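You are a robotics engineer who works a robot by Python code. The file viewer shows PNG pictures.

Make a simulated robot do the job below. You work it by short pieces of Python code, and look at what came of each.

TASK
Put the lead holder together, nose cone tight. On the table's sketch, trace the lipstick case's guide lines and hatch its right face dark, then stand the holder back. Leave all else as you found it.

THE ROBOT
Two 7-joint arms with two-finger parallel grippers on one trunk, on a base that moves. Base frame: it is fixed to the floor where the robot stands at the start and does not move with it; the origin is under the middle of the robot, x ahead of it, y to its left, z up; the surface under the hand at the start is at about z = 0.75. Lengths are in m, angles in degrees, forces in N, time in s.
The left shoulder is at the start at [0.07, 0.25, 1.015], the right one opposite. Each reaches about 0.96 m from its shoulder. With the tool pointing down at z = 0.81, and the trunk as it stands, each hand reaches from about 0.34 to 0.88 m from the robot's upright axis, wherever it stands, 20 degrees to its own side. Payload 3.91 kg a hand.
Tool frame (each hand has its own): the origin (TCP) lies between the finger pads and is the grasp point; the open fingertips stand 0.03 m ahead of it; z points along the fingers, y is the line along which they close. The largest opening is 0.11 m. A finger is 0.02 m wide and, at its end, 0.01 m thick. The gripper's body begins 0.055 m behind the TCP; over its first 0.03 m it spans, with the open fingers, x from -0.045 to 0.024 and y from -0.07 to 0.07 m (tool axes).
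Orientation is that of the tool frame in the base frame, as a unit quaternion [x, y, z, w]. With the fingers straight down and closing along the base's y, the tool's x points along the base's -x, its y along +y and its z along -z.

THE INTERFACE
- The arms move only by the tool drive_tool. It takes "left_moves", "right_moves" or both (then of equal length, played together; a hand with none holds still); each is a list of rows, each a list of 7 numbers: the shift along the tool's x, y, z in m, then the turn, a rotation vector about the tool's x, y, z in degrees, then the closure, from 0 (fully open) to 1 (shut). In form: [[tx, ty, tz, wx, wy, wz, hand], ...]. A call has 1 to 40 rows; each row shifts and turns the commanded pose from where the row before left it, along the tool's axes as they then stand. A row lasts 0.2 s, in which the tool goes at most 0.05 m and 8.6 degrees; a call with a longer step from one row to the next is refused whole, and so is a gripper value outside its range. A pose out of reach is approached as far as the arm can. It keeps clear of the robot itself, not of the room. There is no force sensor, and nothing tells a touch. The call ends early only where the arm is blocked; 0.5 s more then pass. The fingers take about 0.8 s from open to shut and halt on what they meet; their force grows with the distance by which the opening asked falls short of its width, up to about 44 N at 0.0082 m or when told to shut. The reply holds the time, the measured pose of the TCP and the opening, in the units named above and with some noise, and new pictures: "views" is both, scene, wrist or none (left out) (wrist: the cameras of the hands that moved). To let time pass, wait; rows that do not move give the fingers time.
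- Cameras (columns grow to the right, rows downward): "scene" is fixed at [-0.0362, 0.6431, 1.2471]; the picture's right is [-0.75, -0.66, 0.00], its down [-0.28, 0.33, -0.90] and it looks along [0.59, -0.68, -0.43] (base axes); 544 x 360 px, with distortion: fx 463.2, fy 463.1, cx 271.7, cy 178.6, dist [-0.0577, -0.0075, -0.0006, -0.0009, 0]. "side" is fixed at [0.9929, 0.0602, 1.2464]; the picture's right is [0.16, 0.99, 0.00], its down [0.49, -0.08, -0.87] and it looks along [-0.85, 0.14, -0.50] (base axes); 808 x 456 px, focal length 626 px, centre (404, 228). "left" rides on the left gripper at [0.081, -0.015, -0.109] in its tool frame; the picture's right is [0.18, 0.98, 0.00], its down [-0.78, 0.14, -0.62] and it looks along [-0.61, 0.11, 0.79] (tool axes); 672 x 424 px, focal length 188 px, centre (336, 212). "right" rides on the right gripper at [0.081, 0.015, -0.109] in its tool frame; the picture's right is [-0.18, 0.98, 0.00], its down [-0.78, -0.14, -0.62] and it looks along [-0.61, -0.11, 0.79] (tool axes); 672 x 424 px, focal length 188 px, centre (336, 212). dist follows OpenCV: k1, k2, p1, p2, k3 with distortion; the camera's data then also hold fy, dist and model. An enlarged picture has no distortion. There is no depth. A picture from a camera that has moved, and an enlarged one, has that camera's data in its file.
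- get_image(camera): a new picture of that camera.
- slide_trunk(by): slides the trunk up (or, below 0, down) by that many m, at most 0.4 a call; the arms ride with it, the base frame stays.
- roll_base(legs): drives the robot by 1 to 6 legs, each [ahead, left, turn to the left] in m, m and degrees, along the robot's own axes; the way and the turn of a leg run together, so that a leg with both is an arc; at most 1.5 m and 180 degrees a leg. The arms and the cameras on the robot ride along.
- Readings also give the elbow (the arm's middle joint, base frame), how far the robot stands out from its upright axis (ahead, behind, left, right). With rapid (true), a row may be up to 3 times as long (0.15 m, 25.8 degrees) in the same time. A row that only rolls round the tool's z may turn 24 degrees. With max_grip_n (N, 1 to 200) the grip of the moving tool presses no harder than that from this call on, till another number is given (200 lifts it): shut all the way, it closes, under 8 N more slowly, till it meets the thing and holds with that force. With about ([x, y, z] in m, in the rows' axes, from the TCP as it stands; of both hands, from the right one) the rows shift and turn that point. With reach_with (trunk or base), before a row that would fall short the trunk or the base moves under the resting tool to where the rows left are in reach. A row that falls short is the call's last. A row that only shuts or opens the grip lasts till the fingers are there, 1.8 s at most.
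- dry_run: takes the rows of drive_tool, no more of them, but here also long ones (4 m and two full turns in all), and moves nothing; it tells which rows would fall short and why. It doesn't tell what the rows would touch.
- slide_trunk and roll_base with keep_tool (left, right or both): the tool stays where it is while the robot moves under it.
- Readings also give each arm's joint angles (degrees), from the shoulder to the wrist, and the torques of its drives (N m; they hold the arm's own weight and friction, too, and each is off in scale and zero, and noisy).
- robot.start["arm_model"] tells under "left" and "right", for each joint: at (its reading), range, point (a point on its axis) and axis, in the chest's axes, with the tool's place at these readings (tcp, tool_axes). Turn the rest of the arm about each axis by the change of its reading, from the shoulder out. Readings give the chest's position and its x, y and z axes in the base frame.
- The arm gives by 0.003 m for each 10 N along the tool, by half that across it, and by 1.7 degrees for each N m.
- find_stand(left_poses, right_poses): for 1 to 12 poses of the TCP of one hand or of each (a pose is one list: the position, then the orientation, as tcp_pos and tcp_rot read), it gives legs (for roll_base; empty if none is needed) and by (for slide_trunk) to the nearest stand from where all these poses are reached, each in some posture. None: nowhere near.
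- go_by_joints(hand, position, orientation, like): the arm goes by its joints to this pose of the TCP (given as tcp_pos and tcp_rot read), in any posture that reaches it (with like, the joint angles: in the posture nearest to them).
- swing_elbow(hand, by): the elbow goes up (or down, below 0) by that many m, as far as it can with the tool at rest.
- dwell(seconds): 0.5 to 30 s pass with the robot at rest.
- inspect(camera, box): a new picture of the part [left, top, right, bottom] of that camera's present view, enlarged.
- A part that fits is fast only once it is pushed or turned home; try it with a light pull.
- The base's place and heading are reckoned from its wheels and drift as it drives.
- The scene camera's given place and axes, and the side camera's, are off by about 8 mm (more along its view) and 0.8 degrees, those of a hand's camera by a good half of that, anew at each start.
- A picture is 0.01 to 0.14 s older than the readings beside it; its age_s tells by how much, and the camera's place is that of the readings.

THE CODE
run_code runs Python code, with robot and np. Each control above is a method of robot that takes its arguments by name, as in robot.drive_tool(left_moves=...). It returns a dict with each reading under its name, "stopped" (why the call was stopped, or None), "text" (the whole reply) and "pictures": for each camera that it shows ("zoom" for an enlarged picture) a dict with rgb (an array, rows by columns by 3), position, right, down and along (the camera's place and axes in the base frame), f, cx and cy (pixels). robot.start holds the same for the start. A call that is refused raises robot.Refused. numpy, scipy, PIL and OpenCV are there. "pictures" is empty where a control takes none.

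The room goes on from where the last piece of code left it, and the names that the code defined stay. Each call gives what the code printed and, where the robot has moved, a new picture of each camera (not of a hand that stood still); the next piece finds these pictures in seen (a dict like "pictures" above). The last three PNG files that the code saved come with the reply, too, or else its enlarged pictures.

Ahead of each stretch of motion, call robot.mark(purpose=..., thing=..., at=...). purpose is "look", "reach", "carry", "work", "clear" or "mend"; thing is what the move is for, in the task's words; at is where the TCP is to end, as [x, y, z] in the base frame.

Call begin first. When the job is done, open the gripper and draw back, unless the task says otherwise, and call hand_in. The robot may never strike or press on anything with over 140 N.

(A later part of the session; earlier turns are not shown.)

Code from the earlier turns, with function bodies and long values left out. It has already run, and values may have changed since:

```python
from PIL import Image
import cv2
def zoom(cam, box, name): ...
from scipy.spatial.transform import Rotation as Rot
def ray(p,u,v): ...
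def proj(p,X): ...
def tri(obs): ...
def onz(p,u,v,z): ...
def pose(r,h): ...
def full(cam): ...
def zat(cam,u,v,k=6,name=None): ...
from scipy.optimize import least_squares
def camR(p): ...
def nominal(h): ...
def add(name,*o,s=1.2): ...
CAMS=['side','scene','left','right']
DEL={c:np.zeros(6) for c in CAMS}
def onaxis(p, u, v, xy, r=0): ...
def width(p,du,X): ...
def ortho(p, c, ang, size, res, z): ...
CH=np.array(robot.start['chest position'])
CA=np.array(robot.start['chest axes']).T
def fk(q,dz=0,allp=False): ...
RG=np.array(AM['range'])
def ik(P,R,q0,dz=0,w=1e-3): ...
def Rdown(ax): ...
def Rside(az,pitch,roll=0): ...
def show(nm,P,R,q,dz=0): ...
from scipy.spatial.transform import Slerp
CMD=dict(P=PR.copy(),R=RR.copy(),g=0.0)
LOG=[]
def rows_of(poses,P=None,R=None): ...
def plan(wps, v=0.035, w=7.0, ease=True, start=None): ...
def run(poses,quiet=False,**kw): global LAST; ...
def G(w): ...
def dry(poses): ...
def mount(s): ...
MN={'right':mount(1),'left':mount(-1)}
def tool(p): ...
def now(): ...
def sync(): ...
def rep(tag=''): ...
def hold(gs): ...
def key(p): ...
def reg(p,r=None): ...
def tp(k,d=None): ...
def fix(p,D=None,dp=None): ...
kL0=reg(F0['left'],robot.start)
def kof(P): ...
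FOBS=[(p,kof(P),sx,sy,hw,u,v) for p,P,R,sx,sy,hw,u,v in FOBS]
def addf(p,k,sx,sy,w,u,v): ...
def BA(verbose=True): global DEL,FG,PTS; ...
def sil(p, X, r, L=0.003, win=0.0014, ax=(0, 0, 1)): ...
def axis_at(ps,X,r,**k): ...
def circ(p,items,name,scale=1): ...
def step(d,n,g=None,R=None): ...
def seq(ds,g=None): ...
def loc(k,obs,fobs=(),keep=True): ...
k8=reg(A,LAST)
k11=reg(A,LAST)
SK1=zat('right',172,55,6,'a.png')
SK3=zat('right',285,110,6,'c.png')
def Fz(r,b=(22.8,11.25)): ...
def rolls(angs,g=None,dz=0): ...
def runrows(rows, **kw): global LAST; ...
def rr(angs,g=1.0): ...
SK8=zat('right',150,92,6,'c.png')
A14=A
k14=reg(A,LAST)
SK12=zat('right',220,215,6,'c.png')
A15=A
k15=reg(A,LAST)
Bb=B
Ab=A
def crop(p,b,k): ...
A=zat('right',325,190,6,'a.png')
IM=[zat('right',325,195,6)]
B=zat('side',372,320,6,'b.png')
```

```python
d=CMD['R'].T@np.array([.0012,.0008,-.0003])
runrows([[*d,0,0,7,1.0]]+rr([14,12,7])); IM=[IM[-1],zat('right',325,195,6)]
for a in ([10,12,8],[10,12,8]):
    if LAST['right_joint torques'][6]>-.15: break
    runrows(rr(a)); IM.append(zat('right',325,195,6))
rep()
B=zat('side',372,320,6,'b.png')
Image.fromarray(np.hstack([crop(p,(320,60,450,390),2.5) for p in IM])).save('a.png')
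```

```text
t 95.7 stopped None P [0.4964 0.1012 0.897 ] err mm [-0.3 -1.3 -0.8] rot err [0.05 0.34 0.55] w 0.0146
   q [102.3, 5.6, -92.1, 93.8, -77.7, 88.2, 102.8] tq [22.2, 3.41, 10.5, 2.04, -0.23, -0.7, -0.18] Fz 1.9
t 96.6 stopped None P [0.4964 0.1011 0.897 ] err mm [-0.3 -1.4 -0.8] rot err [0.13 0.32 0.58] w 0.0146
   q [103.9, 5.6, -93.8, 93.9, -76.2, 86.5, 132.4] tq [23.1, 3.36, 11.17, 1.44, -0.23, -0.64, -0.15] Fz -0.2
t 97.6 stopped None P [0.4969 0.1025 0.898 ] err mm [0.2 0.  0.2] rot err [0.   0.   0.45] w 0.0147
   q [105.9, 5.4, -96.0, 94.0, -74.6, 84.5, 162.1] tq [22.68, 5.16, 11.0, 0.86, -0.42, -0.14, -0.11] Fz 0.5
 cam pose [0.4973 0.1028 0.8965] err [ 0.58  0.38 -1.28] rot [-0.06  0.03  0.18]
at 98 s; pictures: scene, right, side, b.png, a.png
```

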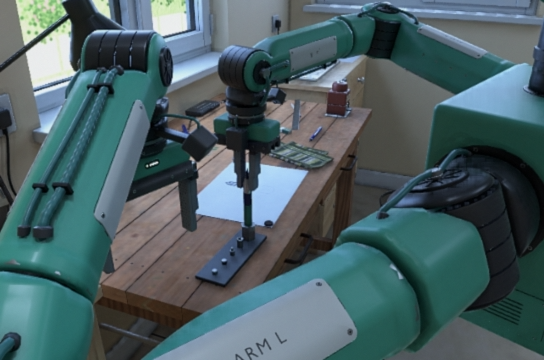

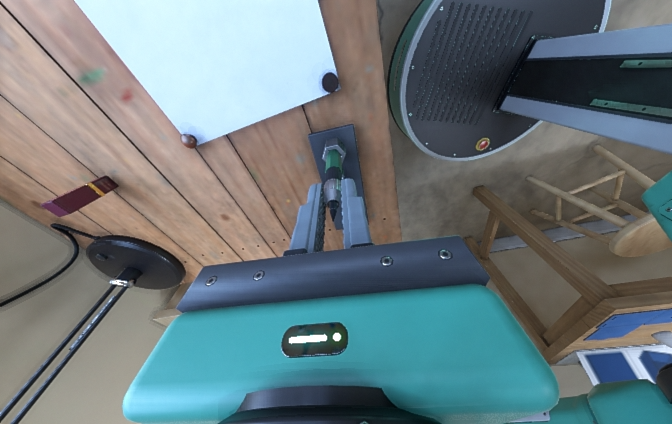

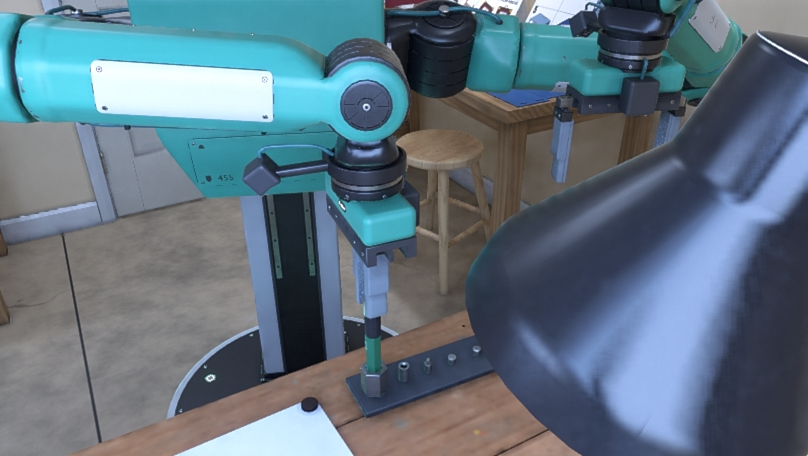

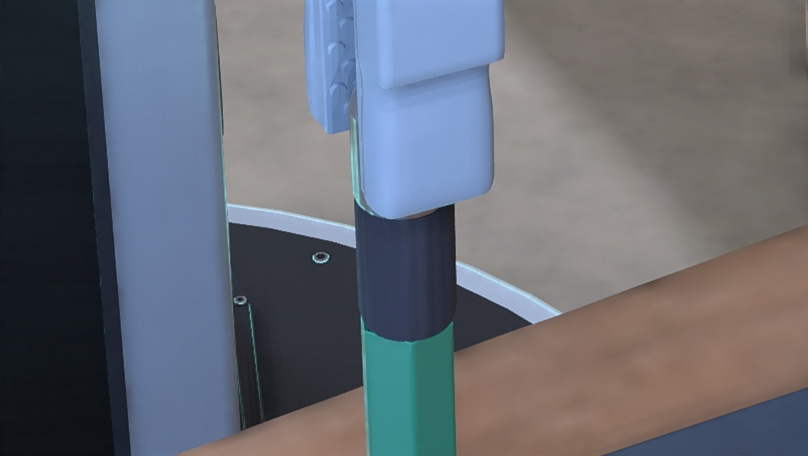

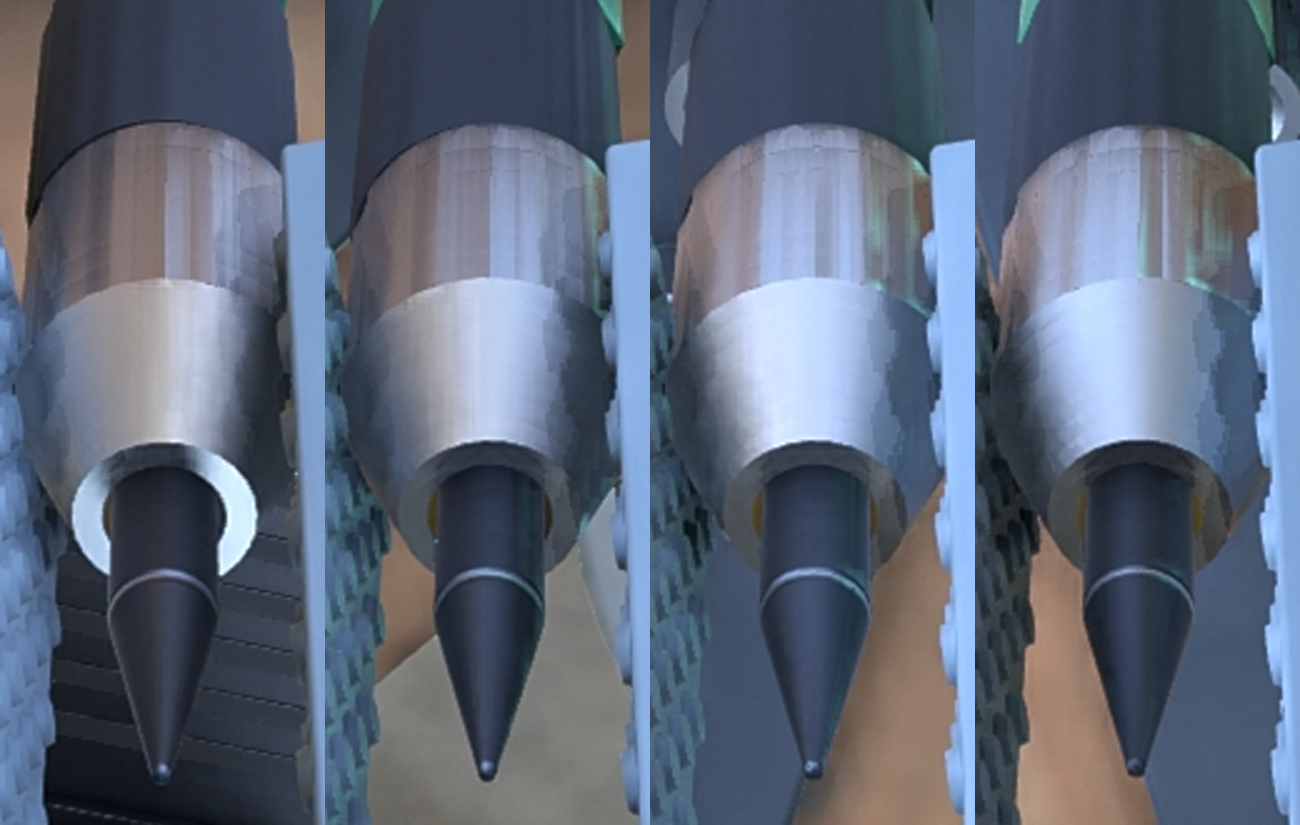

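```python
B=zat('side',410,375,6,'a.png'); A=zat('right',335,145,6,'b.png'); C=zat('left',175,170,6,'c.png')
for n,uv in (('leadsock',None),):
    pass
```

```text
at 98 s; pictures: a.png, b.png, c.png
```

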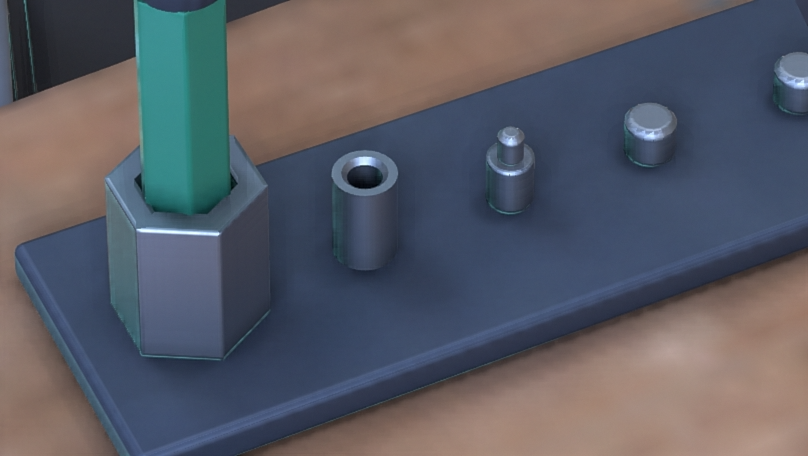

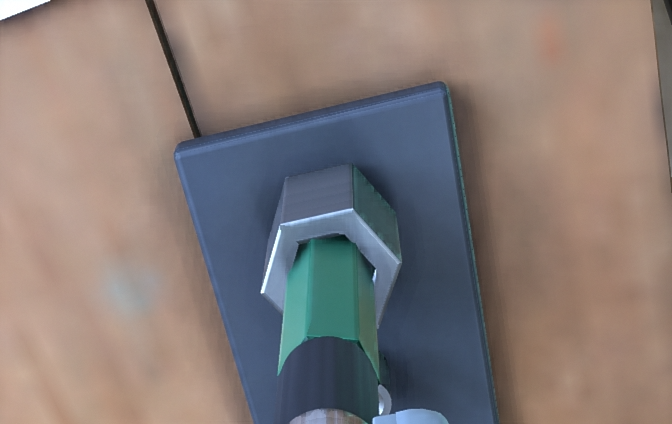

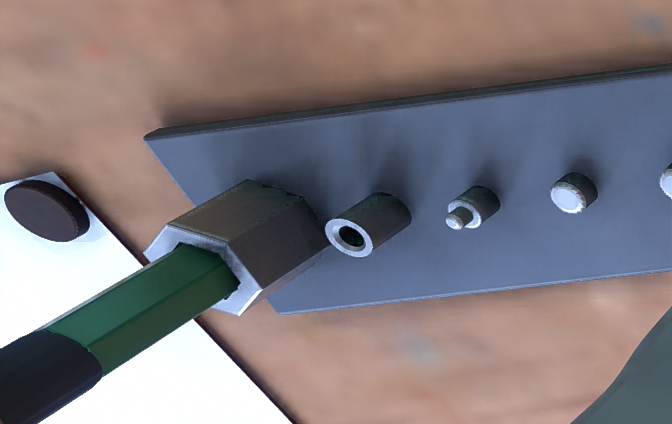

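```python
Image.fromarray(np.hstack([crop(p,(310,0,460,130),2.2) for p in IM])).save('a.png')
for n,uv,z in (('leadsock',(364.5,172),.7755),('peg1',(511,134),.7735),('peg2',(651,114),.7657)):
    X=onz(fix(B),*uv,z);print(n,X,(X-PTS[n])*1000)
a=onz(fix(B),139,230,.7876);b=onz(fix(B),219,233,.7876);print(a,b,np.degrees(np.arctan2(*(b-a)[1::-1])))
print([ (round(l[1]['right_joint angles'][6]),l[1]['right_joint torques'][6]) for l in LOG[-30:]])
```

```text
leadsock [0.486  0.1361 0.7755] [ 1.3644  1.4154 -0.0178]
peg1 [0.4779 0.1646 0.7735] [ 3.7752  2.0467 -0.0062]
peg2 [0.4679 0.1935 0.7657] [4.5747 2.8821 0.0437]
[0.5077 0.0933 0.7876] [0.5105 0.107  0.7876] 78.2604533863146
[(-162, -0.28), (-162, -0.34), (-162, -0.33), (-162, -0.26), (-162, -0.29), (-12, -0.25), (90, -0.25), (162, -0.3), (-153, -0.26), (-79, -0.35), (-19, -0.26), (41, -0.28), (100, -0.28), (159, -0.32), (-110, -0.26), (-70, -0.3), (-30, -0.28), (10, -0.28), (49, -0.29), (89, -0.31), (128, -0.3), (150, -0.29), (-96, -0.25), (-55, -0.28), (-16, -0.26), (24, -0.24), (64, -0.26), (103, -0.18), (132, -0.15), (162, -0.11)]
at 98 s; pictures: a.png
```

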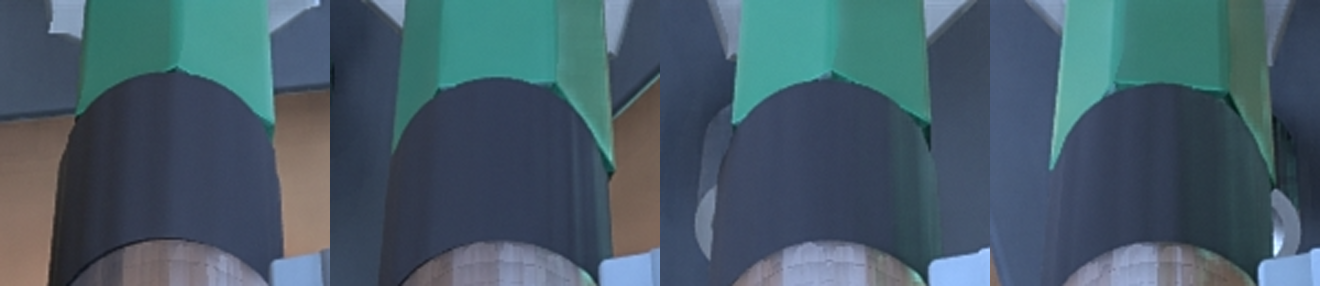

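```python
AMS=robot.start['arm_model']
def fk(q,h='right',dz=0,allp=False):
    AM=AMS[h];T=np.eye(4); pts=[]
    for i in range(7):
        a=np.array(AM['axis'][i]);a=a/np.linalg.norm(a);p=np.array(AM['point'][i])
        pts.append((T@np.r_[p,1])[:3])
        R=Rot.from_rotvec(a*np.radians(q[i]-AM['at'][i])).as_matrix()
        M=np.eye(4);M[:3,:3]=R;M[:3,3]=p-R@p;T=T@M
    P=(T@np.r_[AM['tcp'],1])[:3];R=T[:3,:3]@np.array(AM['tool_axes']).T
    o=CH+[0,0,dz]
    if allp: return o+CA@P,CA@R,[o+CA@p for p in pts]
    return o+CA@P,CA@R
def ik(P,R,q0,h,dz=0,w=.02,c=.003):
    q0=np.array(q0,float);mid=RG.mean(1);hw=(RG[:,1]-RG[:,0])/2
    def f(q):
        p,r=fk(q,h,dz); return np.r_[(p-P)*1000,np.degrees(Rot.from_matrix(r@R.T).as_rotvec())*3,(q-q0)*w,c*100*((q-mid)/hw)**4]
    s=least_squares(f,np.clip(q0,RG[:,0]+1.01,RG[:,1]-1.01),bounds=(RG[:,0]+1,RG[:,1]-1))
    return s.x,np.linalg.norm(s.fun[:6])
def follow(nm,P,R,q,h,n=8):
    P0,R0=fk(q,h);sl=Slerp([0,1],Rot.from_matrix([R0,R]));worst=0
    for t in np.linspace(0,1,n+1)[1:]:
        q,e=ik(P0+(np.array(P)-P0)*t,sl(t).as_matrix(),q,h);worst=max(worst,e)
    pts=fk(q,h,0,True)[2]; print(nm,q.round(0),round(e,1),round(worst,1),'elbow',pts[3].round(3),'wrist',pts[5].round(3)); return q
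print(LAST['chest position'],LAST['left_tcp_pos'],LAST['left_joint angles'])
CH=np.array(LAST['chest position'])
qL=np.array(LAST['left_joint angles'])
for az in (-45,-102):
    for pitch in (10,20):
        R=Rside(az,pitch); g=np.array([.497,.102,.814])
        q=follow('pre',g-.12*R[:,2]+[0,0,.03],R,qL,'left'); q=follow(f'grasp {az} {pitch}',g-.018*R[:,2],R,q,'left',3)
        q=follow('  lift',g-.018*R[:,2]+[0,0,.08],R,q,'left',2)
        for az2 in (-45,-70):
            for sg in (1,-1):
                if abs(q[6]+180*sg)>215: continue
                q2=follow('     half',[.56,.03,.90],Rside((az+az2)/2,20,90*sg),q,'left',5)
                R2=Rside(az2,25,180); follow(f'     draw {az2} {sg}',np.array([.625,-.08,.751])-.093*R2[:,0]-.018*R2[:,2],R2,q2,'left',5)
```

```text
[0.002, 0.0018, 1.0109] [0.3764, 0.3928, 0.9634] [65.8, 79.2, -36.2, 129.7, 106.7, -115.6, 52.2]
pre [ 40.  83. -67. 143. 138.  12. 109.] 23.6 23.6 elbow [0.119 0.645 0.962] wrist [0.307 0.335 0.882]
grasp -45 10 [ 57.  62. -87. 136. 159.  30.  86.] 0.0 0.0 elbow [0.24  0.596 0.903] wrist [0.352 0.247 0.85 ]
  lift [  97.   62. -116.  141.  163.   35.  102.] 0.0 0.0 elbow [0.272 0.595 1.029] wrist [0.352 0.247 0.93 ]
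     half [ 67.  46. -86. 127. 163.  39. 171.] 59.8 59.8 elbow [0.34  0.522 0.898] wrist [0.416 0.159 0.89 ]
     draw -45 -1 [ 21. -22. -28. 104. 163.  67. 171.] 68.4 68.4 elbow [0.218 0.092 0.675] wrist [ 0.468 -0.041  0.914]
     half [ 72.  49. -89. 123. 163.  19. 171.] 60.6 60.6 elbow [0.333 0.539 0.925] wrist [0.449 0.188 0.894]
     draw -70 -1 [ 21. -22. -31. 105. 163.  70. 165.] 131.2 131.2 elbow [0.215 0.091 0.674] wrist [ 0.455 -0.054  0.917]
pre [  3.  36.   4. 143.  71. -65. 171.] 32.8 32.8 elbow [0.107 0.489 0.692] wrist [0.331 0.332 0.942]
grasp -45 20 [  5.  18. -11. 138.  42. -67. 169.] 0.0 0.0 elbow [0.121 0.371 0.633] wrist [0.359 0.24  0.885]
  lift [ 16.   7.  -6. 141.  42. -87. 171.] 0.0 0.0 elbow [0.199 0.299 0.636] wrist [0.359 0.24  0.965]
     half [  1. -22.  -2. 117.  69. -48. 171.] 151.1 151.1 elbow [0.093 0.1   0.641] wrist [0.431 0.147 0.786]
     draw -45 -1 [ 21. -22. -28. 104. 163.  67. 171.] 68.4 68.4 elbow [0.218 0.092 0.675] wrist [ 0.468 -0.041  0.914]
     half [  9. -22.   6. 114.  66. -70. 171.] 151.4 151.4 elbow [0.147 0.102 0.647] wrist [0.469 0.186 0.811]
     draw -70 -1 [ 21. -22. -31. 105. 163.  70. 165.] 131.2 131.2 elbow [0.215 0.091 0.674] wrist [ 0.455 -0.054  0.917]
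pre [ 48.  59. -50. 100. 148. -71.  99.] 0.0 0.0 elbow [0.24  0.584 0.872] wrist [0.561 0.401 0.898]
grasp -102 10 [ 45.  51. -54. 105. 139. -59. 102.] 0.0 0.0 elbow [0.264 0.549 0.829] wrist [0.54  0.302 0.85 ]
  lift [ 51.  52. -52. 109. 140. -59. 111.] 0.0 0.0 elbow [0.278 0.555 0.857] wrist [0.54  0.302 0.93 ]
     half [ 79.  50. -93. 115. 163.  -5. 171.] 57.9 57.9 elbow [0.338 0.541 0.957] wrist [0.501 0.212 0.908]
     draw -45 -1 [ 21. -22. -28. 104. 163.  67. 171.] 68.4 79.6 elbow [0.218 0.092 0.675] wrist [ 0.468 -0.041  0.914]
     half [ 84.  47. -96. 108. 163. -23. 171.] 52.6 52.6 elbow [0.352 0.531 0.979] wrist [0.544 0.219 0.923]
     draw -70 -1 [ 21. -22. -31. 105. 163.  70. 165.] 131.2 139.9 elbow [0.215 0.091 0.674] wrist [ 0.455 -0.054  0.917]
pre [ 54.  60. -52. 103. 139. -71. 108.] 0.0 0.0 elbow [0.251 0.588 0.896] wrist [0.558 0.387 0.95 ]
grasp -102 20 [ 50.  52. -58. 108. 130. -59. 110.] 0.0 0.0 elbow [0.276 0.554 0.853] wrist [0.538 0.293 0.885]
  lift [ 57.  52. -55. 110. 132. -61. 119.] 0.0 0.0 elbow [0.291 0.557 0.882] wrist [0.538 0.293 0.965]
     half [ 79.  50. -93. 115. 163.  -5. 171.] 57.9 57.9 elbow [0.338 0.541 0.957] wrist [0.501 0.212 0.908]
     draw -45 -1 [ 21. -22. -28. 104. 163.  67. 171.] 68.4 79.6 elbow [0.218 0.092 0.675] wrist [ 0.468 -0.041  0.914]
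     half [ 84.  47. -96. 108. 163. -23. 171.] 52.6 52.6 elbow [0.352 0.531 0.979] wrist [0.544 0.219 0.923]
     draw -70 -1 [ 21. -22. -31. 105. 163.  70. 165.] 131.2 139.9 elbow [0.215 0.091 0.674] wrist [ 0.455 -0.054  0.917]
at 98 s; pictures: none, as the robot has not moved
```

```python
for az in (-45,-102):
    for pitch in (10,15):
        R=Rside(az,pitch); g=np.array([.497,.102,.814])
        q=follow('pre',g-.09*R[:,2]+[0,0,.03],R,qL,'left'); q=follow(f'grasp {az} {pitch}',g-.018*R[:,2],R,q,'left',3)
        q=follow('  lift',g-.018*R[:,2]+[0,0,.08],R,q,'left',2)
        for az2 in (-20,-45,-70):
            q2=follow('     half',[.56,.03,.90],Rside((az+az2)/2,20,90),q,'left',5)
            R2=Rside(az2,25,180); follow(f'     draw {az2}',np.array([.625,-.08,.751])-.093*R2[:,0]-.018*R2[:,2],R2,q2,'left',5)
PLn,RLn=pose(LAST,'left')
for az in (-45,-102):
    R=Rside(az,12)
    ps=[(g-.09*R[:,2]+[0,0,.03],R,.5),(g-.018*R[:,2],R,.5)]
    print(az,robot.dry_run(left_moves=rows_of(ps,PLn,RLn))['text'])
```

```text
pre [ -5.  39.  -5. 143.  58. -41. 171.] 12.9 12.9 elbow [0.062 0.503 0.7  ] wrist [0.316 0.305 0.884]
grasp -45 10 [  0.  24. -14. 136.  45. -48. 167.] 0.0 0.0 elbow [0.09  0.408 0.644] wrist [0.352 0.247 0.85 ]
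  lift [ 10.  15.  -8. 141.  45. -67. 171.] 0.0 0.0 elbow [0.156 0.349 0.633] wrist [0.352 0.247 0.93 ]
     half [ 39.  23. -42. 129.  18. -72. 121.] 0.0 0.0 elbow [0.313 0.395 0.729] wrist [0.409 0.126 0.965]
     draw -20 [ 67.  15. -77. 103.  10. -72.  68.] 0.0 0.0 elbow [0.43  0.332 0.861] wrist [ 0.485 -0.029  0.923]
     half [ 39.  27. -39. 127.  35. -63. 110.] 0.0 0.0 elbow [0.307 0.421 0.739] wrist [0.434 0.156 0.965]
     draw -45 [ 66.  21. -75. 103.  29. -47.  45.] 0.0 0.0 elbow [0.418 0.377 0.863] wrist [0.519 0.025 0.923]
     half [ 39.  29. -36. 123.  54. -58.  94.] 0.0 0.0 elbow [0.306 0.435 0.747] wrist [0.464 0.181 0.965]
     draw -70 [ 60.  21. -64.  96.  71. -41.  -8.] 0.0 0.0 elbow [0.404 0.376 0.832] wrist [0.574 0.06  0.923]
pre [  0.  34.  -3. 143.  60. -55. 171.] 18.2 18.2 elbow [0.089 0.476 0.681] wrist [0.327 0.306 0.908]
grasp -45 15 [  2.  20. -12. 137.  44. -58. 168.] 0.0 0.0 elbow [0.103 0.385 0.636] wrist [0.355 0.244 0.868]
  lift [ 13.  11.  -6. 141.  44. -77. 171.] 0.0 0.0 elbow [0.177 0.324 0.633] wrist [0.355 0.244 0.948]
     half [ 37.  22. -40. 129.  18. -73. 120.] 0.0 0.0 elbow [0.309 0.387 0.722] wrist [0.409 0.126 0.965]
     draw -20 [ 66.  14. -76. 103.  10. -72.  67.] 0.0 0.0 elbow [0.428 0.33  0.854] wrist [ 0.485 -0.029  0.923]
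     half [ 37.  25. -36. 127.  35. -65. 107.] 0.0 0.0 elbow [0.303 0.409 0.728] wrist [0.434 0.156 0.965]
     draw -45 [ 64.  21. -72. 103.  29. -48.  43.] 0.0 0.0 elbow [0.415 0.373 0.851] wrist [0.519 0.025 0.923]
     half [ 37.  26. -33. 123.  54. -61.  91.] 0.0 0.0 elbow [0.301 0.418 0.731] wrist [0.464 0.181 0.965]
     draw -70 [ 58.  20. -60.  96.  69. -44.  -9.] 0.0 0.0 elbow [0.398 0.368 0.817] wrist [0.574 0.06  0.923]
pre [ 47.  57. -50. 102. 145. -67. 101.] 0.0 0.0 elbow [0.247 0.576 0.861] wrist [0.554 0.372 0.893]
grasp -102 10 [ 44.  50. -53. 105. 138. -59. 102.] 0.0 0.0 elbow [0.263 0.547 0.826] wrist [0.54  0.302 0.85 ]
  lift [ 50.  51. -51. 109. 139. -60. 112.] 0.0 0.0 elbow [0.278 0.553 0.853] wrist [0.54  0.302 0.93 ]
     half [ 56.  42. -57. 121.  61. -40. 102.] 0.0 0.0 elbow [0.33  0.508 0.85 ] wrist [0.473 0.186 0.965]
     draw -20 [ 75.  16. -87. 103.  14. -70.  77.] 0.0 0.0 elbow [0.446 0.339 0.912] wrist [ 0.485 -0.029  0.923]
     half [ 56.  42. -55. 115.  87. -41.  74.] 0.0 0.0 elbow [0.332 0.505 0.848] wrist [0.509 0.201 0.965]
     draw -45 [ 68.  22. -77. 103.  29. -46.  47.] 0.0 0.0 elbow [0.421 0.379 0.872] wrist [0.519 0.025 0.923]
     half [ 54.  38. -49. 108. 104. -52.  54.] 0.0 0.0 elbow [0.339 0.482 0.829] wrist [0.548 0.208 0.965]
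     draw -70 [ 61.  21. -65.  96.  71. -40.  -8.] 0.0 0.0 elbow [0.406 0.379 0.837] wrist [0.574 0.06  0.923]
pre [ 50.  57. -51. 104. 141. -67. 105.] 0.0 0.0 elbow [0.252 0.578 0.872] wrist [0.553 0.367 0.916]
grasp -102 15 [ 47.  51. -55. 106. 134. -59. 106.] 0.0 0.0 elbow [0.269 0.551 0.838] wrist [0.539 0.299 0.868]
  lift [ 53.  52. -52. 110. 135. -60. 116.] 0.0 0.0 elbow [0.284 0.555 0.866] wrist [0.539 0.299 0.948]
     half [ 57.  43. -58. 121.  61. -39. 102.] 0.0 0.0 elbow [0.33  0.509 0.853] wrist [0.473 0.186 0.965]
     draw -20 [ 76.  16. -87. 103.  14. -70.  78.] 0.0 0.0 elbow [0.447 0.339 0.915] wrist [ 0.485 -0.029  0.923]
     half [ 56.  42. -56. 115.  87. -40.  74.] 0.0 0.0 elbow [0.332 0.506 0.85 ] wrist [0.509 0.201 0.965]
     draw -45 [ 68.  22. -77. 103.  29. -46.  47.] 0.0 0.0 elbow [0.422 0.379 0.873] wrist [0.519 0.025 0.923]
     half [ 54.  38. -49. 108. 104. -52.  54.] 0.0 0.0 elbow [0.339 0.483 0.83 ] wrist [0.548 0.208 0.965]
     draw -70 [ 62.  21. -65.  96.  71. -40.  -7.] 0.0 0.0 elbow [0.406 0.379 0.838] wrist [0.574 0.06  0.923]
-45 left hand would fall short: row 1 (row 1: joint 4, 7 at its end (1 is at the shoulder); short by 0.024 m and 15.0 degrees; another posture of the arm reaches the last pose; with reach_with the robot looks for a place from which the rows are in reach)
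-102 every row is in reach
at 98 s; pictures: scene, side
```

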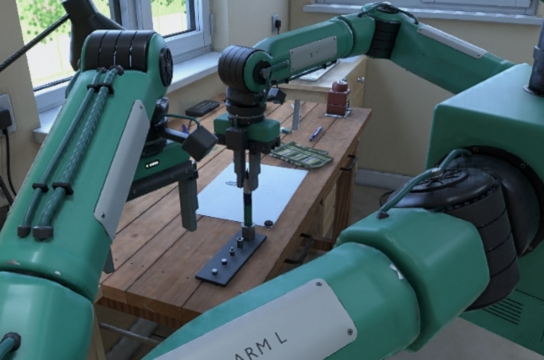

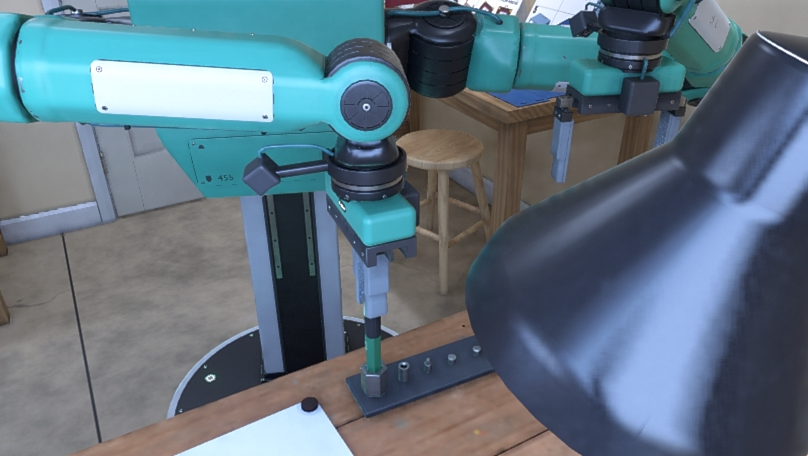

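```python
def fullof(k):
    P,R=tp(k);t,Rm=MN[k[0]];d=DEL[k[0]];Rc=R@Rm;pos=P+R@t+Rc@d[:3];Rc=Rc@Rot.from_rotvec(d[3:]).as_matrix()
    return dict(position=pos,right=Rc[:,0],down=Rc[:,1],along=Rc[:,2],f=187.5,cx=336,cy=212)
print('cab corner',tri([(fullof(kL0),328,215),(fullof(k8),552,228),(fullof(k11),520,265),(fullof(k15),533,205)]))
X,_=tri([(fullof(kL0),328,215),(fullof(k8),552,228),(fullof(k11),520,265),(fullof(k15),533,205)])
print('front edge',onz(fullof(kL0),660,180,X[2]),'side edge',onz(fullof(kL0),333,248,X[2]))
print('table corner',tri([(fullof(kL0),268,97),(fullof(k8),374,48),(fullof(k11),494,55),(fullof(k15),531,28)]))
Fl=full('left');Fl['cam']='left';Image.fromarray(Fl['rgb']).resize((1344,848)).save('a.png')
Image.fromarray(seen['scene']['rgb']).resize((1088,720)).save('b.png')
```

```text
cab corner (array([0.5261, 0.4031, 0.7784]), [0.0012, 0.0024, 0.0021, 0.0033])
front edge [0.3497 0.9592 0.7784] side edge [0.6199 0.4278 0.7784]
table corner (array([0.3505, 0.2814, 0.7422]), [0.0024, 0.0039, 0.001, 0.0016])
at 98 s; pictures: a.png, b.png
```

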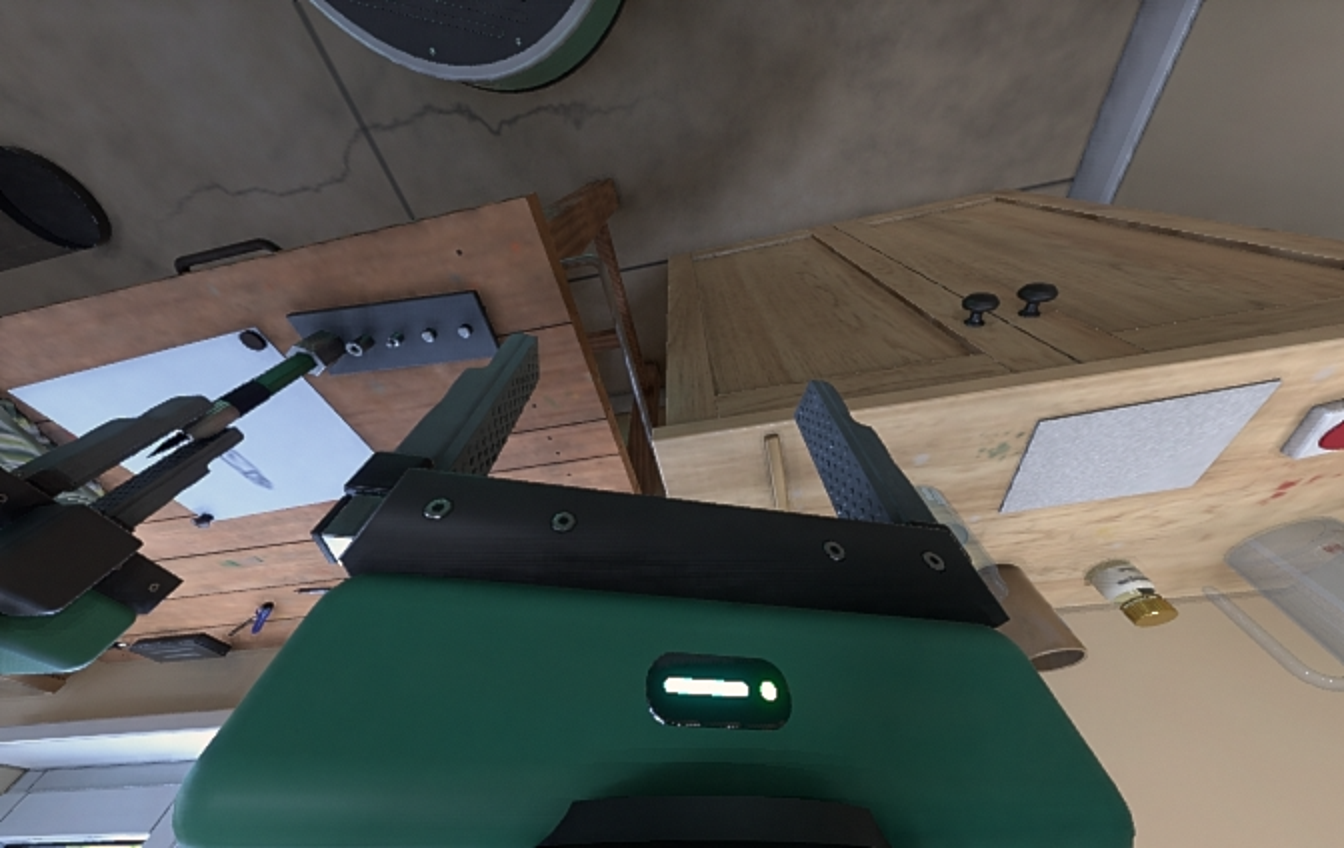

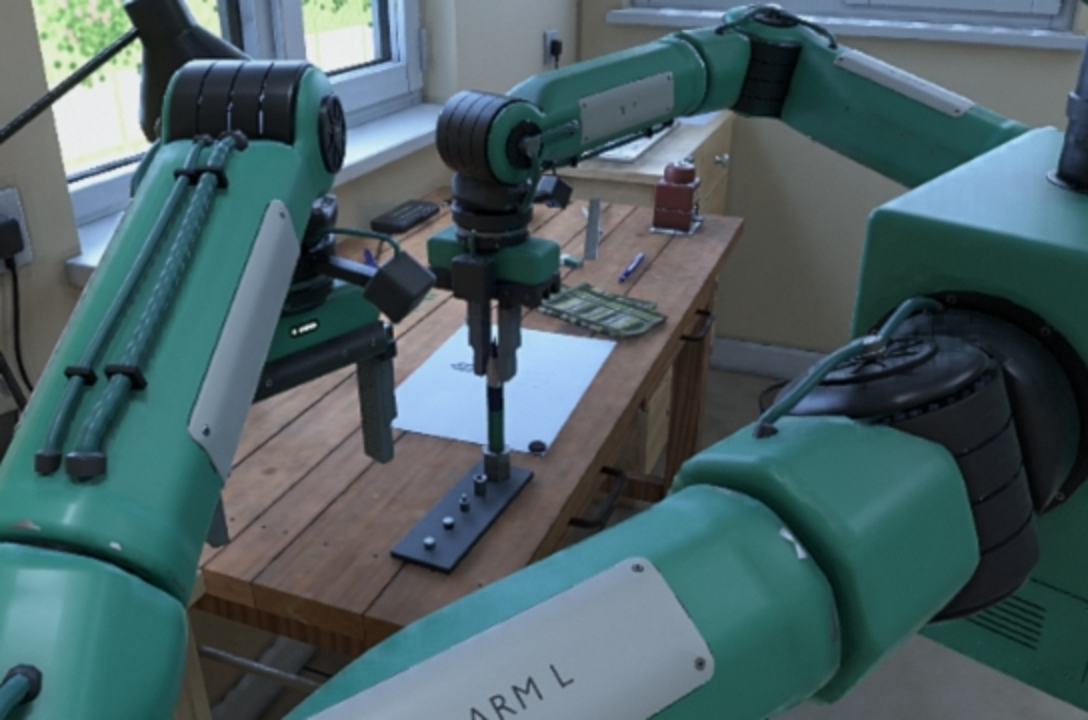

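```python
CM={'right':CMD,'left':dict(P=PLn.copy(),R=RLn.copy(),g=0.0)}
a,b=tool(Fl); CM['left']['P']=(PLn+tp(kL0)[0])/2; CM['left']['R']=Rot.from_matrix([RLn,b]).mean().as_matrix()
def planh(h,wps,**k):
    c=CM[h]; return plan(wps,start=k.pop('start',(c['P'],c['R'],c['g'])),**k)
def rowsh(h,ps): return rows_of(ps,CM[h]['P'],CM[h]['R'])
def drive(left=None,right=None,quiet=False,**kw):
    global LAST
    a={}
    if left is not None: a['left_moves']=[[float(v) for v in x] for x in left]
    if right is not None: a['right_moves']=[[float(v) for v in x] for x in right]
    if left is not None and right is not None:
        n=max(len(left),len(right))
        for k in a: a[k]=a[k]+[[0,0,0,0,0,0,a[k][-1][6]]]*(n-len(a[k]))
    LAST=r=robot.drive_tool(**a,**kw)
    for h,rows in (('left',left),('right',right)):
        if rows is None: continue
        c=CM[h]
        for x in rows:
            c['P']=c['P']+c['R']@np.array(x[:3]);c['R']=c['R']@Rot.from_rotvec(np.radians(x[3:6])).as_matrix();c['g']=x[6]
        P,R=pose(r,h)
        if not quiet or r['stopped']:
            print(h,'t',r['time_s'],'stopped',r['stopped'],'P',P,'err mm',((P-c['P'])*1000).round(1),'rot err',np.degrees(Rot.from_matrix(R@c['R'].T).as_rotvec()).round(2),'w',r[h+'_gripper_width'])
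            print('   q',r[h+'_joint angles'],'tq',r[h+'_joint torques'],'elbow',r[h+'_elbow'])
    LOG.append(({h:dict(CM[h]) for h in CM},r))
    if r['stopped']: print(r['text']); raise RuntimeError('stopped')
    return r
hx=np.array([.4980,.1025,.814]); RG_=Rside(-101.7,6)
pre=hx-.062*RG_[:,2]+[0,0,.006]
psL=planh('left',[(hx-.125*RG_[:,2]+[-.015,0,.06],Rside(-105,16),G(.05)),(pre,RG_,G(.04))],v=.028,w=7)
rowsR=rr([-7,-8])+[[0,0,0,0,0,0,G(.016)],[0,0,0,0,0,0,G(.028)]]+rr([-12]+[-22]*7+[-14,-6],G(.028))
print(len(psL),len(rowsR))
q=qL
for p,r_,g_ in psL:
    q,e=ik(p,r_,q,'left');pts=fk(q,'left',0,True)[2];print(p.round(3),q.round(0),round(e,1),pts[3].round(2),pts[5].round(2),(p+r_@MN['left'][0]).round(2))
n=len(psL);print(robot.dry_run(left_moves=rowsh('left',psL),right_moves=rowsR+[[0,0,0,0,0,0,G(.028)]]*(n-len(rowsR)))['text'])
```

```text
20 14
[0.384 0.39  0.963] [  73.   79.  -46.  127.  108. -114.   53.] 0.0 [0.16 0.64 1.  ] [0.39 0.4  1.15] [0.31 0.38 1.08]
[0.399 0.384 0.962] [  75.   76.  -49.  123.  111. -114.   57.] 0.0 [0.18 0.64 1.  ] [0.42 0.4  1.15] [0.33 0.37 1.08]
[0.412 0.377 0.961] [  76.   74.  -51.  119.  114. -114.   61.] 0.0 [0.19 0.63 0.99] [0.44 0.41 1.15] [0.36 0.37 1.08]
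[0.425 0.369 0.959] [  77.   72.  -53.  115.  116. -113.   65.] 0.0 [0.2  0.63 0.99] [0.47 0.41 1.14] [0.38 0.36 1.09]
[0.437 0.36  0.956] [  77.   71.  -55.  111.  119. -111.   69.] 0.0 [0.22 0.62 0.99] [0.49 0.42 1.13] [0.4  0.36 1.09]
[0.449 0.351 0.952] [  77.   69.  -57.  108.  123. -109.   73.] 0.0 [0.23 0.62 0.99] [0.51 0.42 1.12] [0.42 0.35 1.09]
[0.459 0.34  0.948] [  76.   68.  -58.  106.  126. -107.   76.] 0.0 [0.23 0.61 0.98] [0.52 0.42 1.11] [0.44 0.35 1.08]
[0.469 0.329 0.943] [  75.   67.  -59.  104.  129. -105.   80.] 0.0 [0.24 0.61 0.98] [0.54 0.42 1.09] [0.46 0.34 1.08]
[0.477 0.316 0.937] [  74.   66.  -60.  102.  132. -101.   83.] 0.0 [0.24 0.61 0.97] [0.55 0.43 1.07] [0.48 0.34 1.07]
[0.485 0.304 0.931] [ 73.  65. -61. 101. 134. -98.  86.] 0.0 [0.25 0.61 0.97] [0.56 0.43 1.06] [0.49 0.33 1.06]
[0.491 0.29  0.924] [ 71.  64. -61. 100. 137. -94.  89.] 0.0 [0.25 0.6  0.96] [0.56 0.42 1.04] [0.51 0.33 1.06]
[0.497 0.277 0.917] [ 69.  64. -62. 100. 140. -90.  92.] 0.0 [0.25 0.6  0.95] [0.57 0.42 1.02] [0.52 0.32 1.04]
[0.501 0.263 0.909] [ 67.  64. -62. 100. 143. -85.  94.] 0.0 [0.25 0.6  0.94] [0.57 0.42 1.  ] [0.53 0.32 1.03]
[0.505 0.248 0.901] [ 64.  63. -62. 100. 145. -80.  96.] 0.0 [0.25 0.6  0.94] [0.57 0.41 0.98] [0.54 0.31 1.02]
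[0.507 0.234 0.893] [ 61.  63. -62. 101. 148. -75.  98.] 0.0 [0.25 0.6  0.93] [0.56 0.41 0.95] [0.54 0.3  1.  ]
[0.509 0.218 0.883] [ 59.  63. -61. 102. 149. -70.  99.] 0.0 [0.24 0.6  0.92] [0.55 0.4  0.93] [0.54 0.3  0.99]
[0.51  0.2   0.866] [ 55.  61. -61. 103. 150. -67.  97.] 0.0 [0.25 0.59 0.9 ] [0.55 0.38 0.91] [0.54 0.28 0.97]
[0.51  0.18  0.845] [ 52.  58. -60. 102. 151. -64.  94.] 0.0 [0.25 0.58 0.88] [0.55 0.36 0.87] [0.55 0.27 0.94]
[0.51  0.168 0.832] [ 49.  56. -59. 102. 151. -62.  93.] 0.0 [0.25 0.57 0.86] [0.55 0.35 0.85] [0.55 0.26 0.92]
[0.511 0.163 0.826] [ 48.  56. -59. 102. 151. -62.  93.] 0.0 [0.25 0.57 0.86] [0.55 0.35 0.85] [0.55 0.26 0.92]
every row is in reach
at 98 s; pictures: scene, side
```

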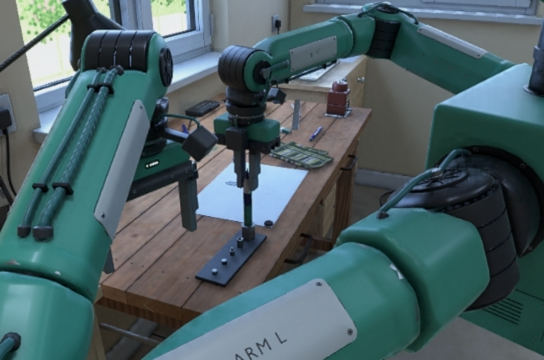

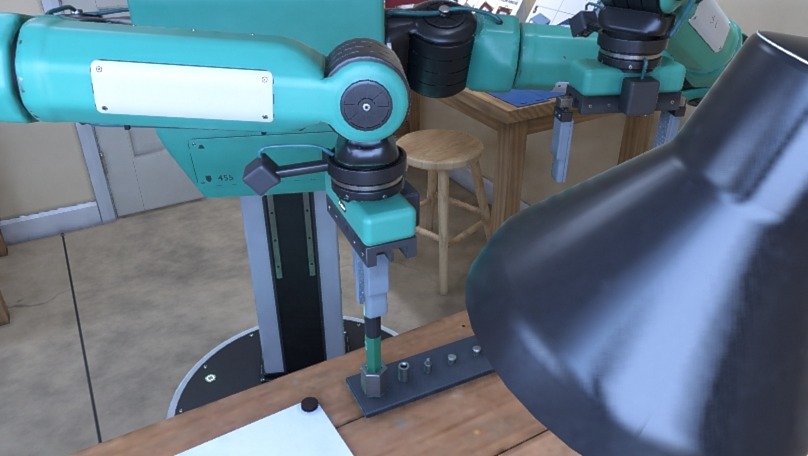

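```python
robot.mark(purpose='reach',thing="lead holder's barrel",at=list(hx-.016*RG_[:,2]))
drive(left=rowsh('left',psL),right=rowsR)
A=zat('left',345,170,6,'a.png'); B=zat('side',410,345,4,'b.png'); C=zat('right',325,190,6,'c.png')
```

```text
left t 102.8 stopped None P [0.511  0.1619 0.8258] err mm [ 0.5 -1.  -0.7] rot err [ 0.39 -0.06  0.03] w 0.0401
   q [45.7, 55.5, -55.8, 103.0, 148.4, -62.0, 94.5] tq [18.35, 9.65, 9.14, 4.26, 0.89, 0.18, 0.08] elbow [0.2494, 0.5682, 0.8509]
right t 102.8 stopped None P [0.4972 0.1022 0.8965] err mm [ 0.5 -0.3 -1.3] rot err [-0.2   0.1  -0.01] w 0.028
   q [96.2, 5.2, -85.4, 93.8, -83.6, 94.9, -36.5] tq [23.0, 2.83, 11.32, 3.21, -0.19, -0.5, -0.33] elbow [0.4676, -0.2684, 1.0562]
at 103 s; pictures: scene, right, left, side, a.png, b.png, c.png
```

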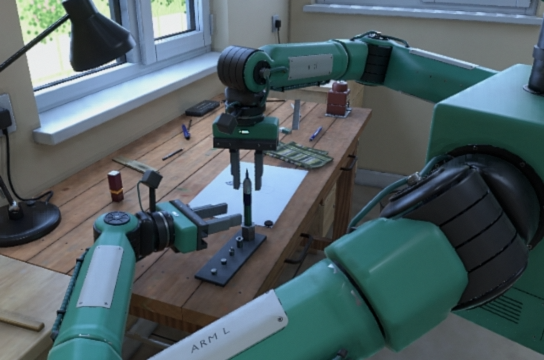

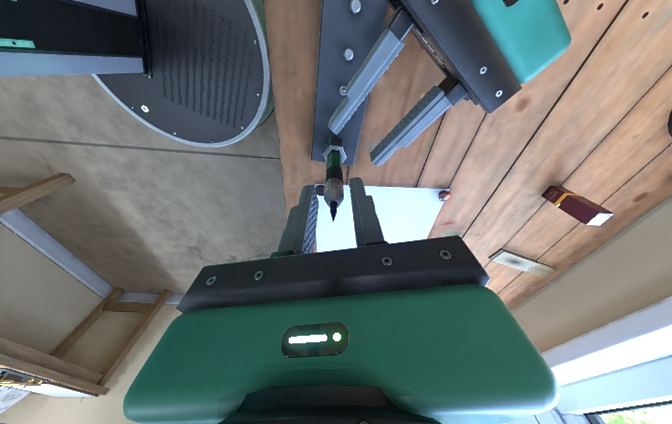

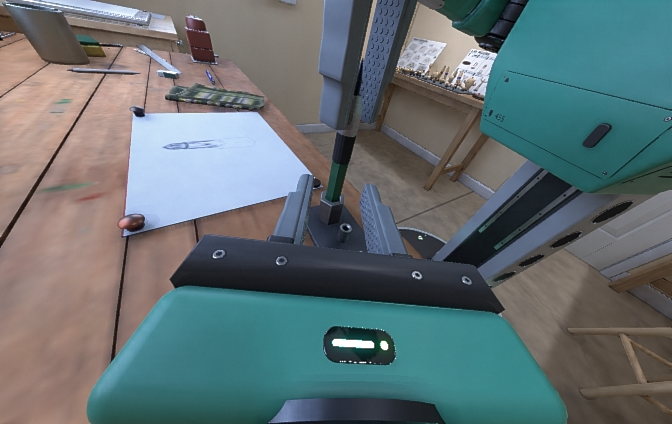

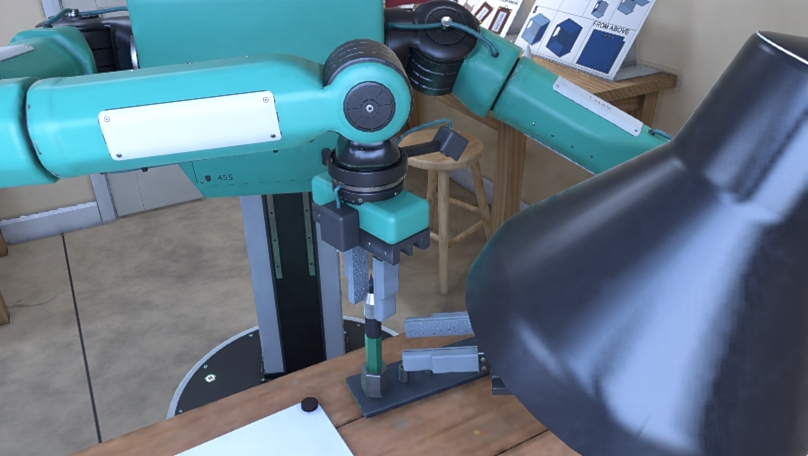

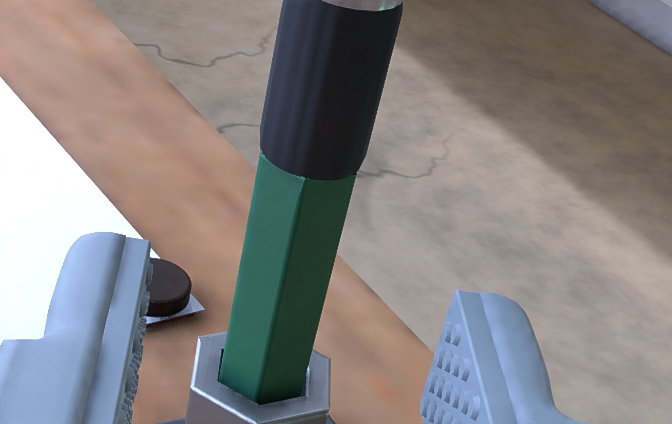

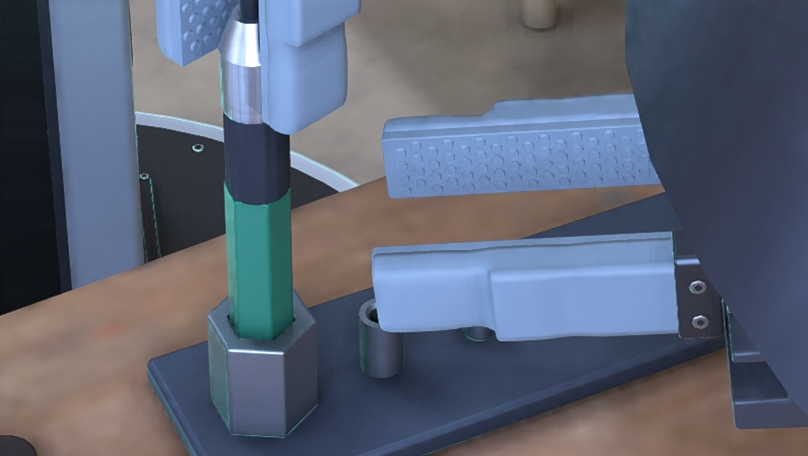

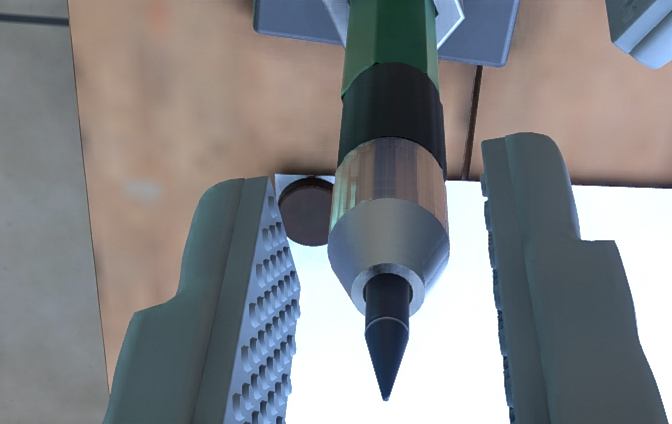

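```python
kL1=reg(A,LAST); kR16=reg(C,LAST)
L2=zat('left',170,128,6,'a.png'); L3=zat('left',245,128,6,'b.png'); L4=zat('left',165,210,6,'c.png')
AL1,BL1,CL1=A,B,C
```

```text
at 103 s; pictures: a.png, b.png, c.png
```

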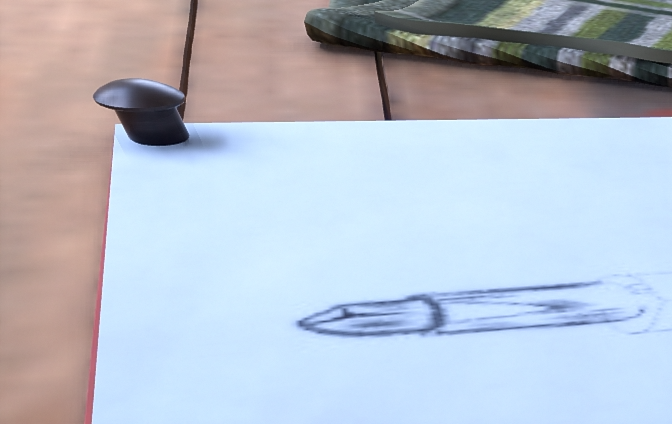

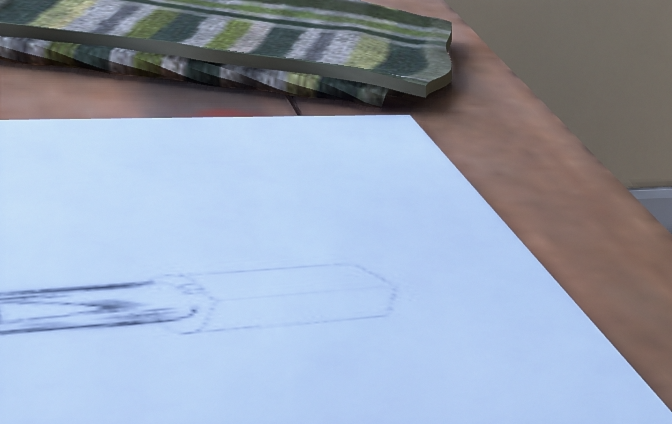

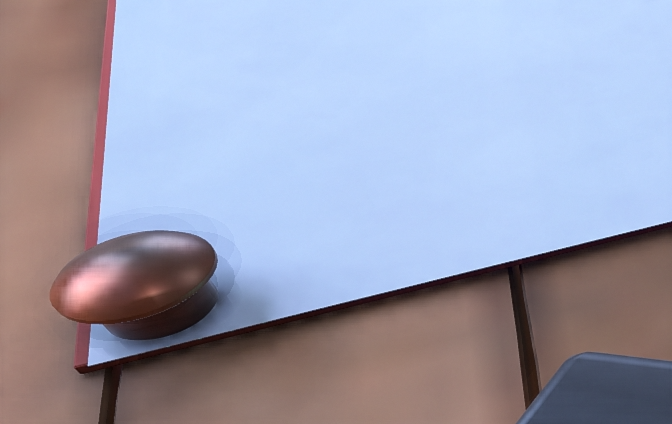

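```python
add('pB',(L3,411,115));add('pA',(AL1,204,309),(CL1,275,174),(SK3,504,95))
add('vt',(L3,214,299),(SK8,313,294),(SK1,333,297),(SK12,343,215),s=2.5);add('vb',(L3,398,288),(SK8,303,29),(SK1,375,66),(SK12,246,77),s=2.5)
addf(AL1,kL1,1,-1,.0401,151,240);addf(AL1,kL1,1,1,.0401,455,291);addf(BL1,kL1,-1,1,.0401,389,198);addf(BL1,kL1,1,1,.0401,382,138)
FOBS.append((BL1,kL1,1,-1,.0401/2,373,248))
for p,k in ((A14,k14),(A15,k15)): pass
add('pk1L',(A15,179,95),s=3)
BA(False)
for c in CAMS: print(c,DEL[c][:3]*1000,np.degrees(DEL[c][3:]))
print({n:PTS[n] for n in ('pA','pB','vt','vb')})
P,R=tp(kL1)
for z in (.812,.845):
    N,b=axis_at([AL1,BL1],[hx[0],hx[1],z],.0083 if z>.83 else .008,win=.002); X=np.r_[hx[:2]+np.linalg.lstsq(N,b,rcond=None)[0],z]; print(X,R.T@(X-P))
print('true-cmd',(P-CM['left']['P'])*1000,np.degrees(Rot.from_matrix(R@CM['left']['R'].T).as_rotvec()))
```

```text
pk1L side [-2.7225 -0.0436]
pk1R scene [-2.5189  0.0503]
peg1 right [-2.254  -0.0937]
pk1L right [ 2.8646 -0.0526]
peg3 right [4.6147 2.4038]
vt left [3.4637 0.5674]
vt right [-2.7996  1.4882]
vb left [-4.5959  0.1783]
vb right [ 3.7848 -0.3618]
vb right [-6.8161  0.9961]
finger side -1 -1 [-1.5779  2.2017]
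finger scene 1 -1 [-0.7516  2.6768]
finger side 1 1 [-0.3777  2.2815]
left [0.3767 0.3921 0.9634] [-0.08  0.29 -0.34] [ 0.12  0.02 -0.03]
left [0.5101 0.1624 0.8261] [-0.34  0.21 -0.09] [-0.01  0.02  0.02]
right [0.433  0.2235 0.7957] [-0.12  0.04 -0.06] [0.   0.01 0.01]
right [0.433  0.2239 0.7918] [-0.02  0.09  0.78] [0.   0.01 0.01]
right [0.451  0.1805 0.8005] [ 0.46 -0.06  0.1 ] [ 0.01 -0.02  0.02]
right [0.4961 0.1029 0.8981] [-0.2  -0.04  0.03] [-0.03  0.02 -0.02]
right [0.4949 0.1019 0.9446] [ 0.05 -0.26 -0.38] [0.05 0.02 0.01]
right [0.4982 0.1011 0.8984] [ 0.   -0.04  0.02] [-0.01 -0.   -0.01]
right [0.4976 0.1021 0.9533] [0.13 0.26 0.  ] [ 0.03 -0.03  0.04]
right [0.4972 0.1023 0.8964] [ 0.05  0.31 -0.15] [ 0.05 -0.01  0.  ]
right [0.486  0.1357 0.831 ] [0.66 0.35 0.77] [-0.04  0.   -0.  ]
right [0.4862 0.1674 0.8081] [ 0.11 -0.82 -0.09] [-0.    0.01 -0.02]
right [0.4884 0.1642 0.8349] [ 0.06 -0.37 -0.53] [-0.03  0.03  0.03]
right [ 0.5768 -0.0252  0.9924] [-0.82 -0.32  0.4 ] [-0.    0.02 -0.03]
side [ 0.4292  2.5287 -1.0795] [ 0.0735 -0.6785 -0.2195]
scene [  6.0718  -0.9724 -13.1082] [ 0.1125 -0.3972 -0.4708]
left [-1.6983 -0.5856  2.8739] [0.4518 0.0653 0.1573]
right [ 1.7161 -2.018  -0.8921] [0.2682 0.1458 0.0383]
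{'pA': array([0.4943, 0.0374, 0.7522]), 'pB': array([ 0.61  , -0.2358,  0.7523]), 'vt': array([ 0.6439, -0.0725,  0.7523]), 'vb': array([ 0.6007, -0.0909,  0.7512])}
     left z 0.812 n [-0.95  0.3 ] mid 0.90 dia 15.28
     side z 0.812 n [0.08 1.  ] mid 1.35 dia 14.70
[0.4975 0.1039 0.812 ] [-0.0073  0.0005  0.061 ]
     left z 0.845 n [-0.95  0.3 ] mid 0.89 dia 16.74
     side z 0.845 n [0.08 1.  ] mid 0.54 dia 16.56
[0.4973 0.1031 0.845 ] [0.0255 0.0007 0.0581]
true-cmd [-0.4344 -0.5266 -0.4222] [0.3683 0.0043 0.0994]
at 103 s; pictures: none, as the robot has not moved
```

```python
hx=np.array([.4975,.1039,.814])
tgt=hx-.016*R[:,2]; d=tgt-P; cl=CM['left']
ps=planh('left',[(cl['P']+d,None,G(.024))],v=.012)
drive(left=rowsh('left',ps))
A=zat('left',345,185,6,'a.png'); B=zat('side',385,345,6,'b.png'); C=zat('right',335,175,6,'c.png')
```

```text
left t 104.4 stopped None P [0.5007 0.1196 0.8161] err mm [-0.4 -0.4 -0.1] rot err [-0.19 -0.12  0.03] w 0.0238
   q [46.2, 52.2, -58.8, 105.5, 146.2, -56.4, 95.3] tq [18.51, 8.16, 8.84, 4.41, 0.86, 0.14, -0.01] elbow [0.2628, 0.5529, 0.839]
at 104 s; pictures: scene, left, side, a.png, b.png, c.png
```

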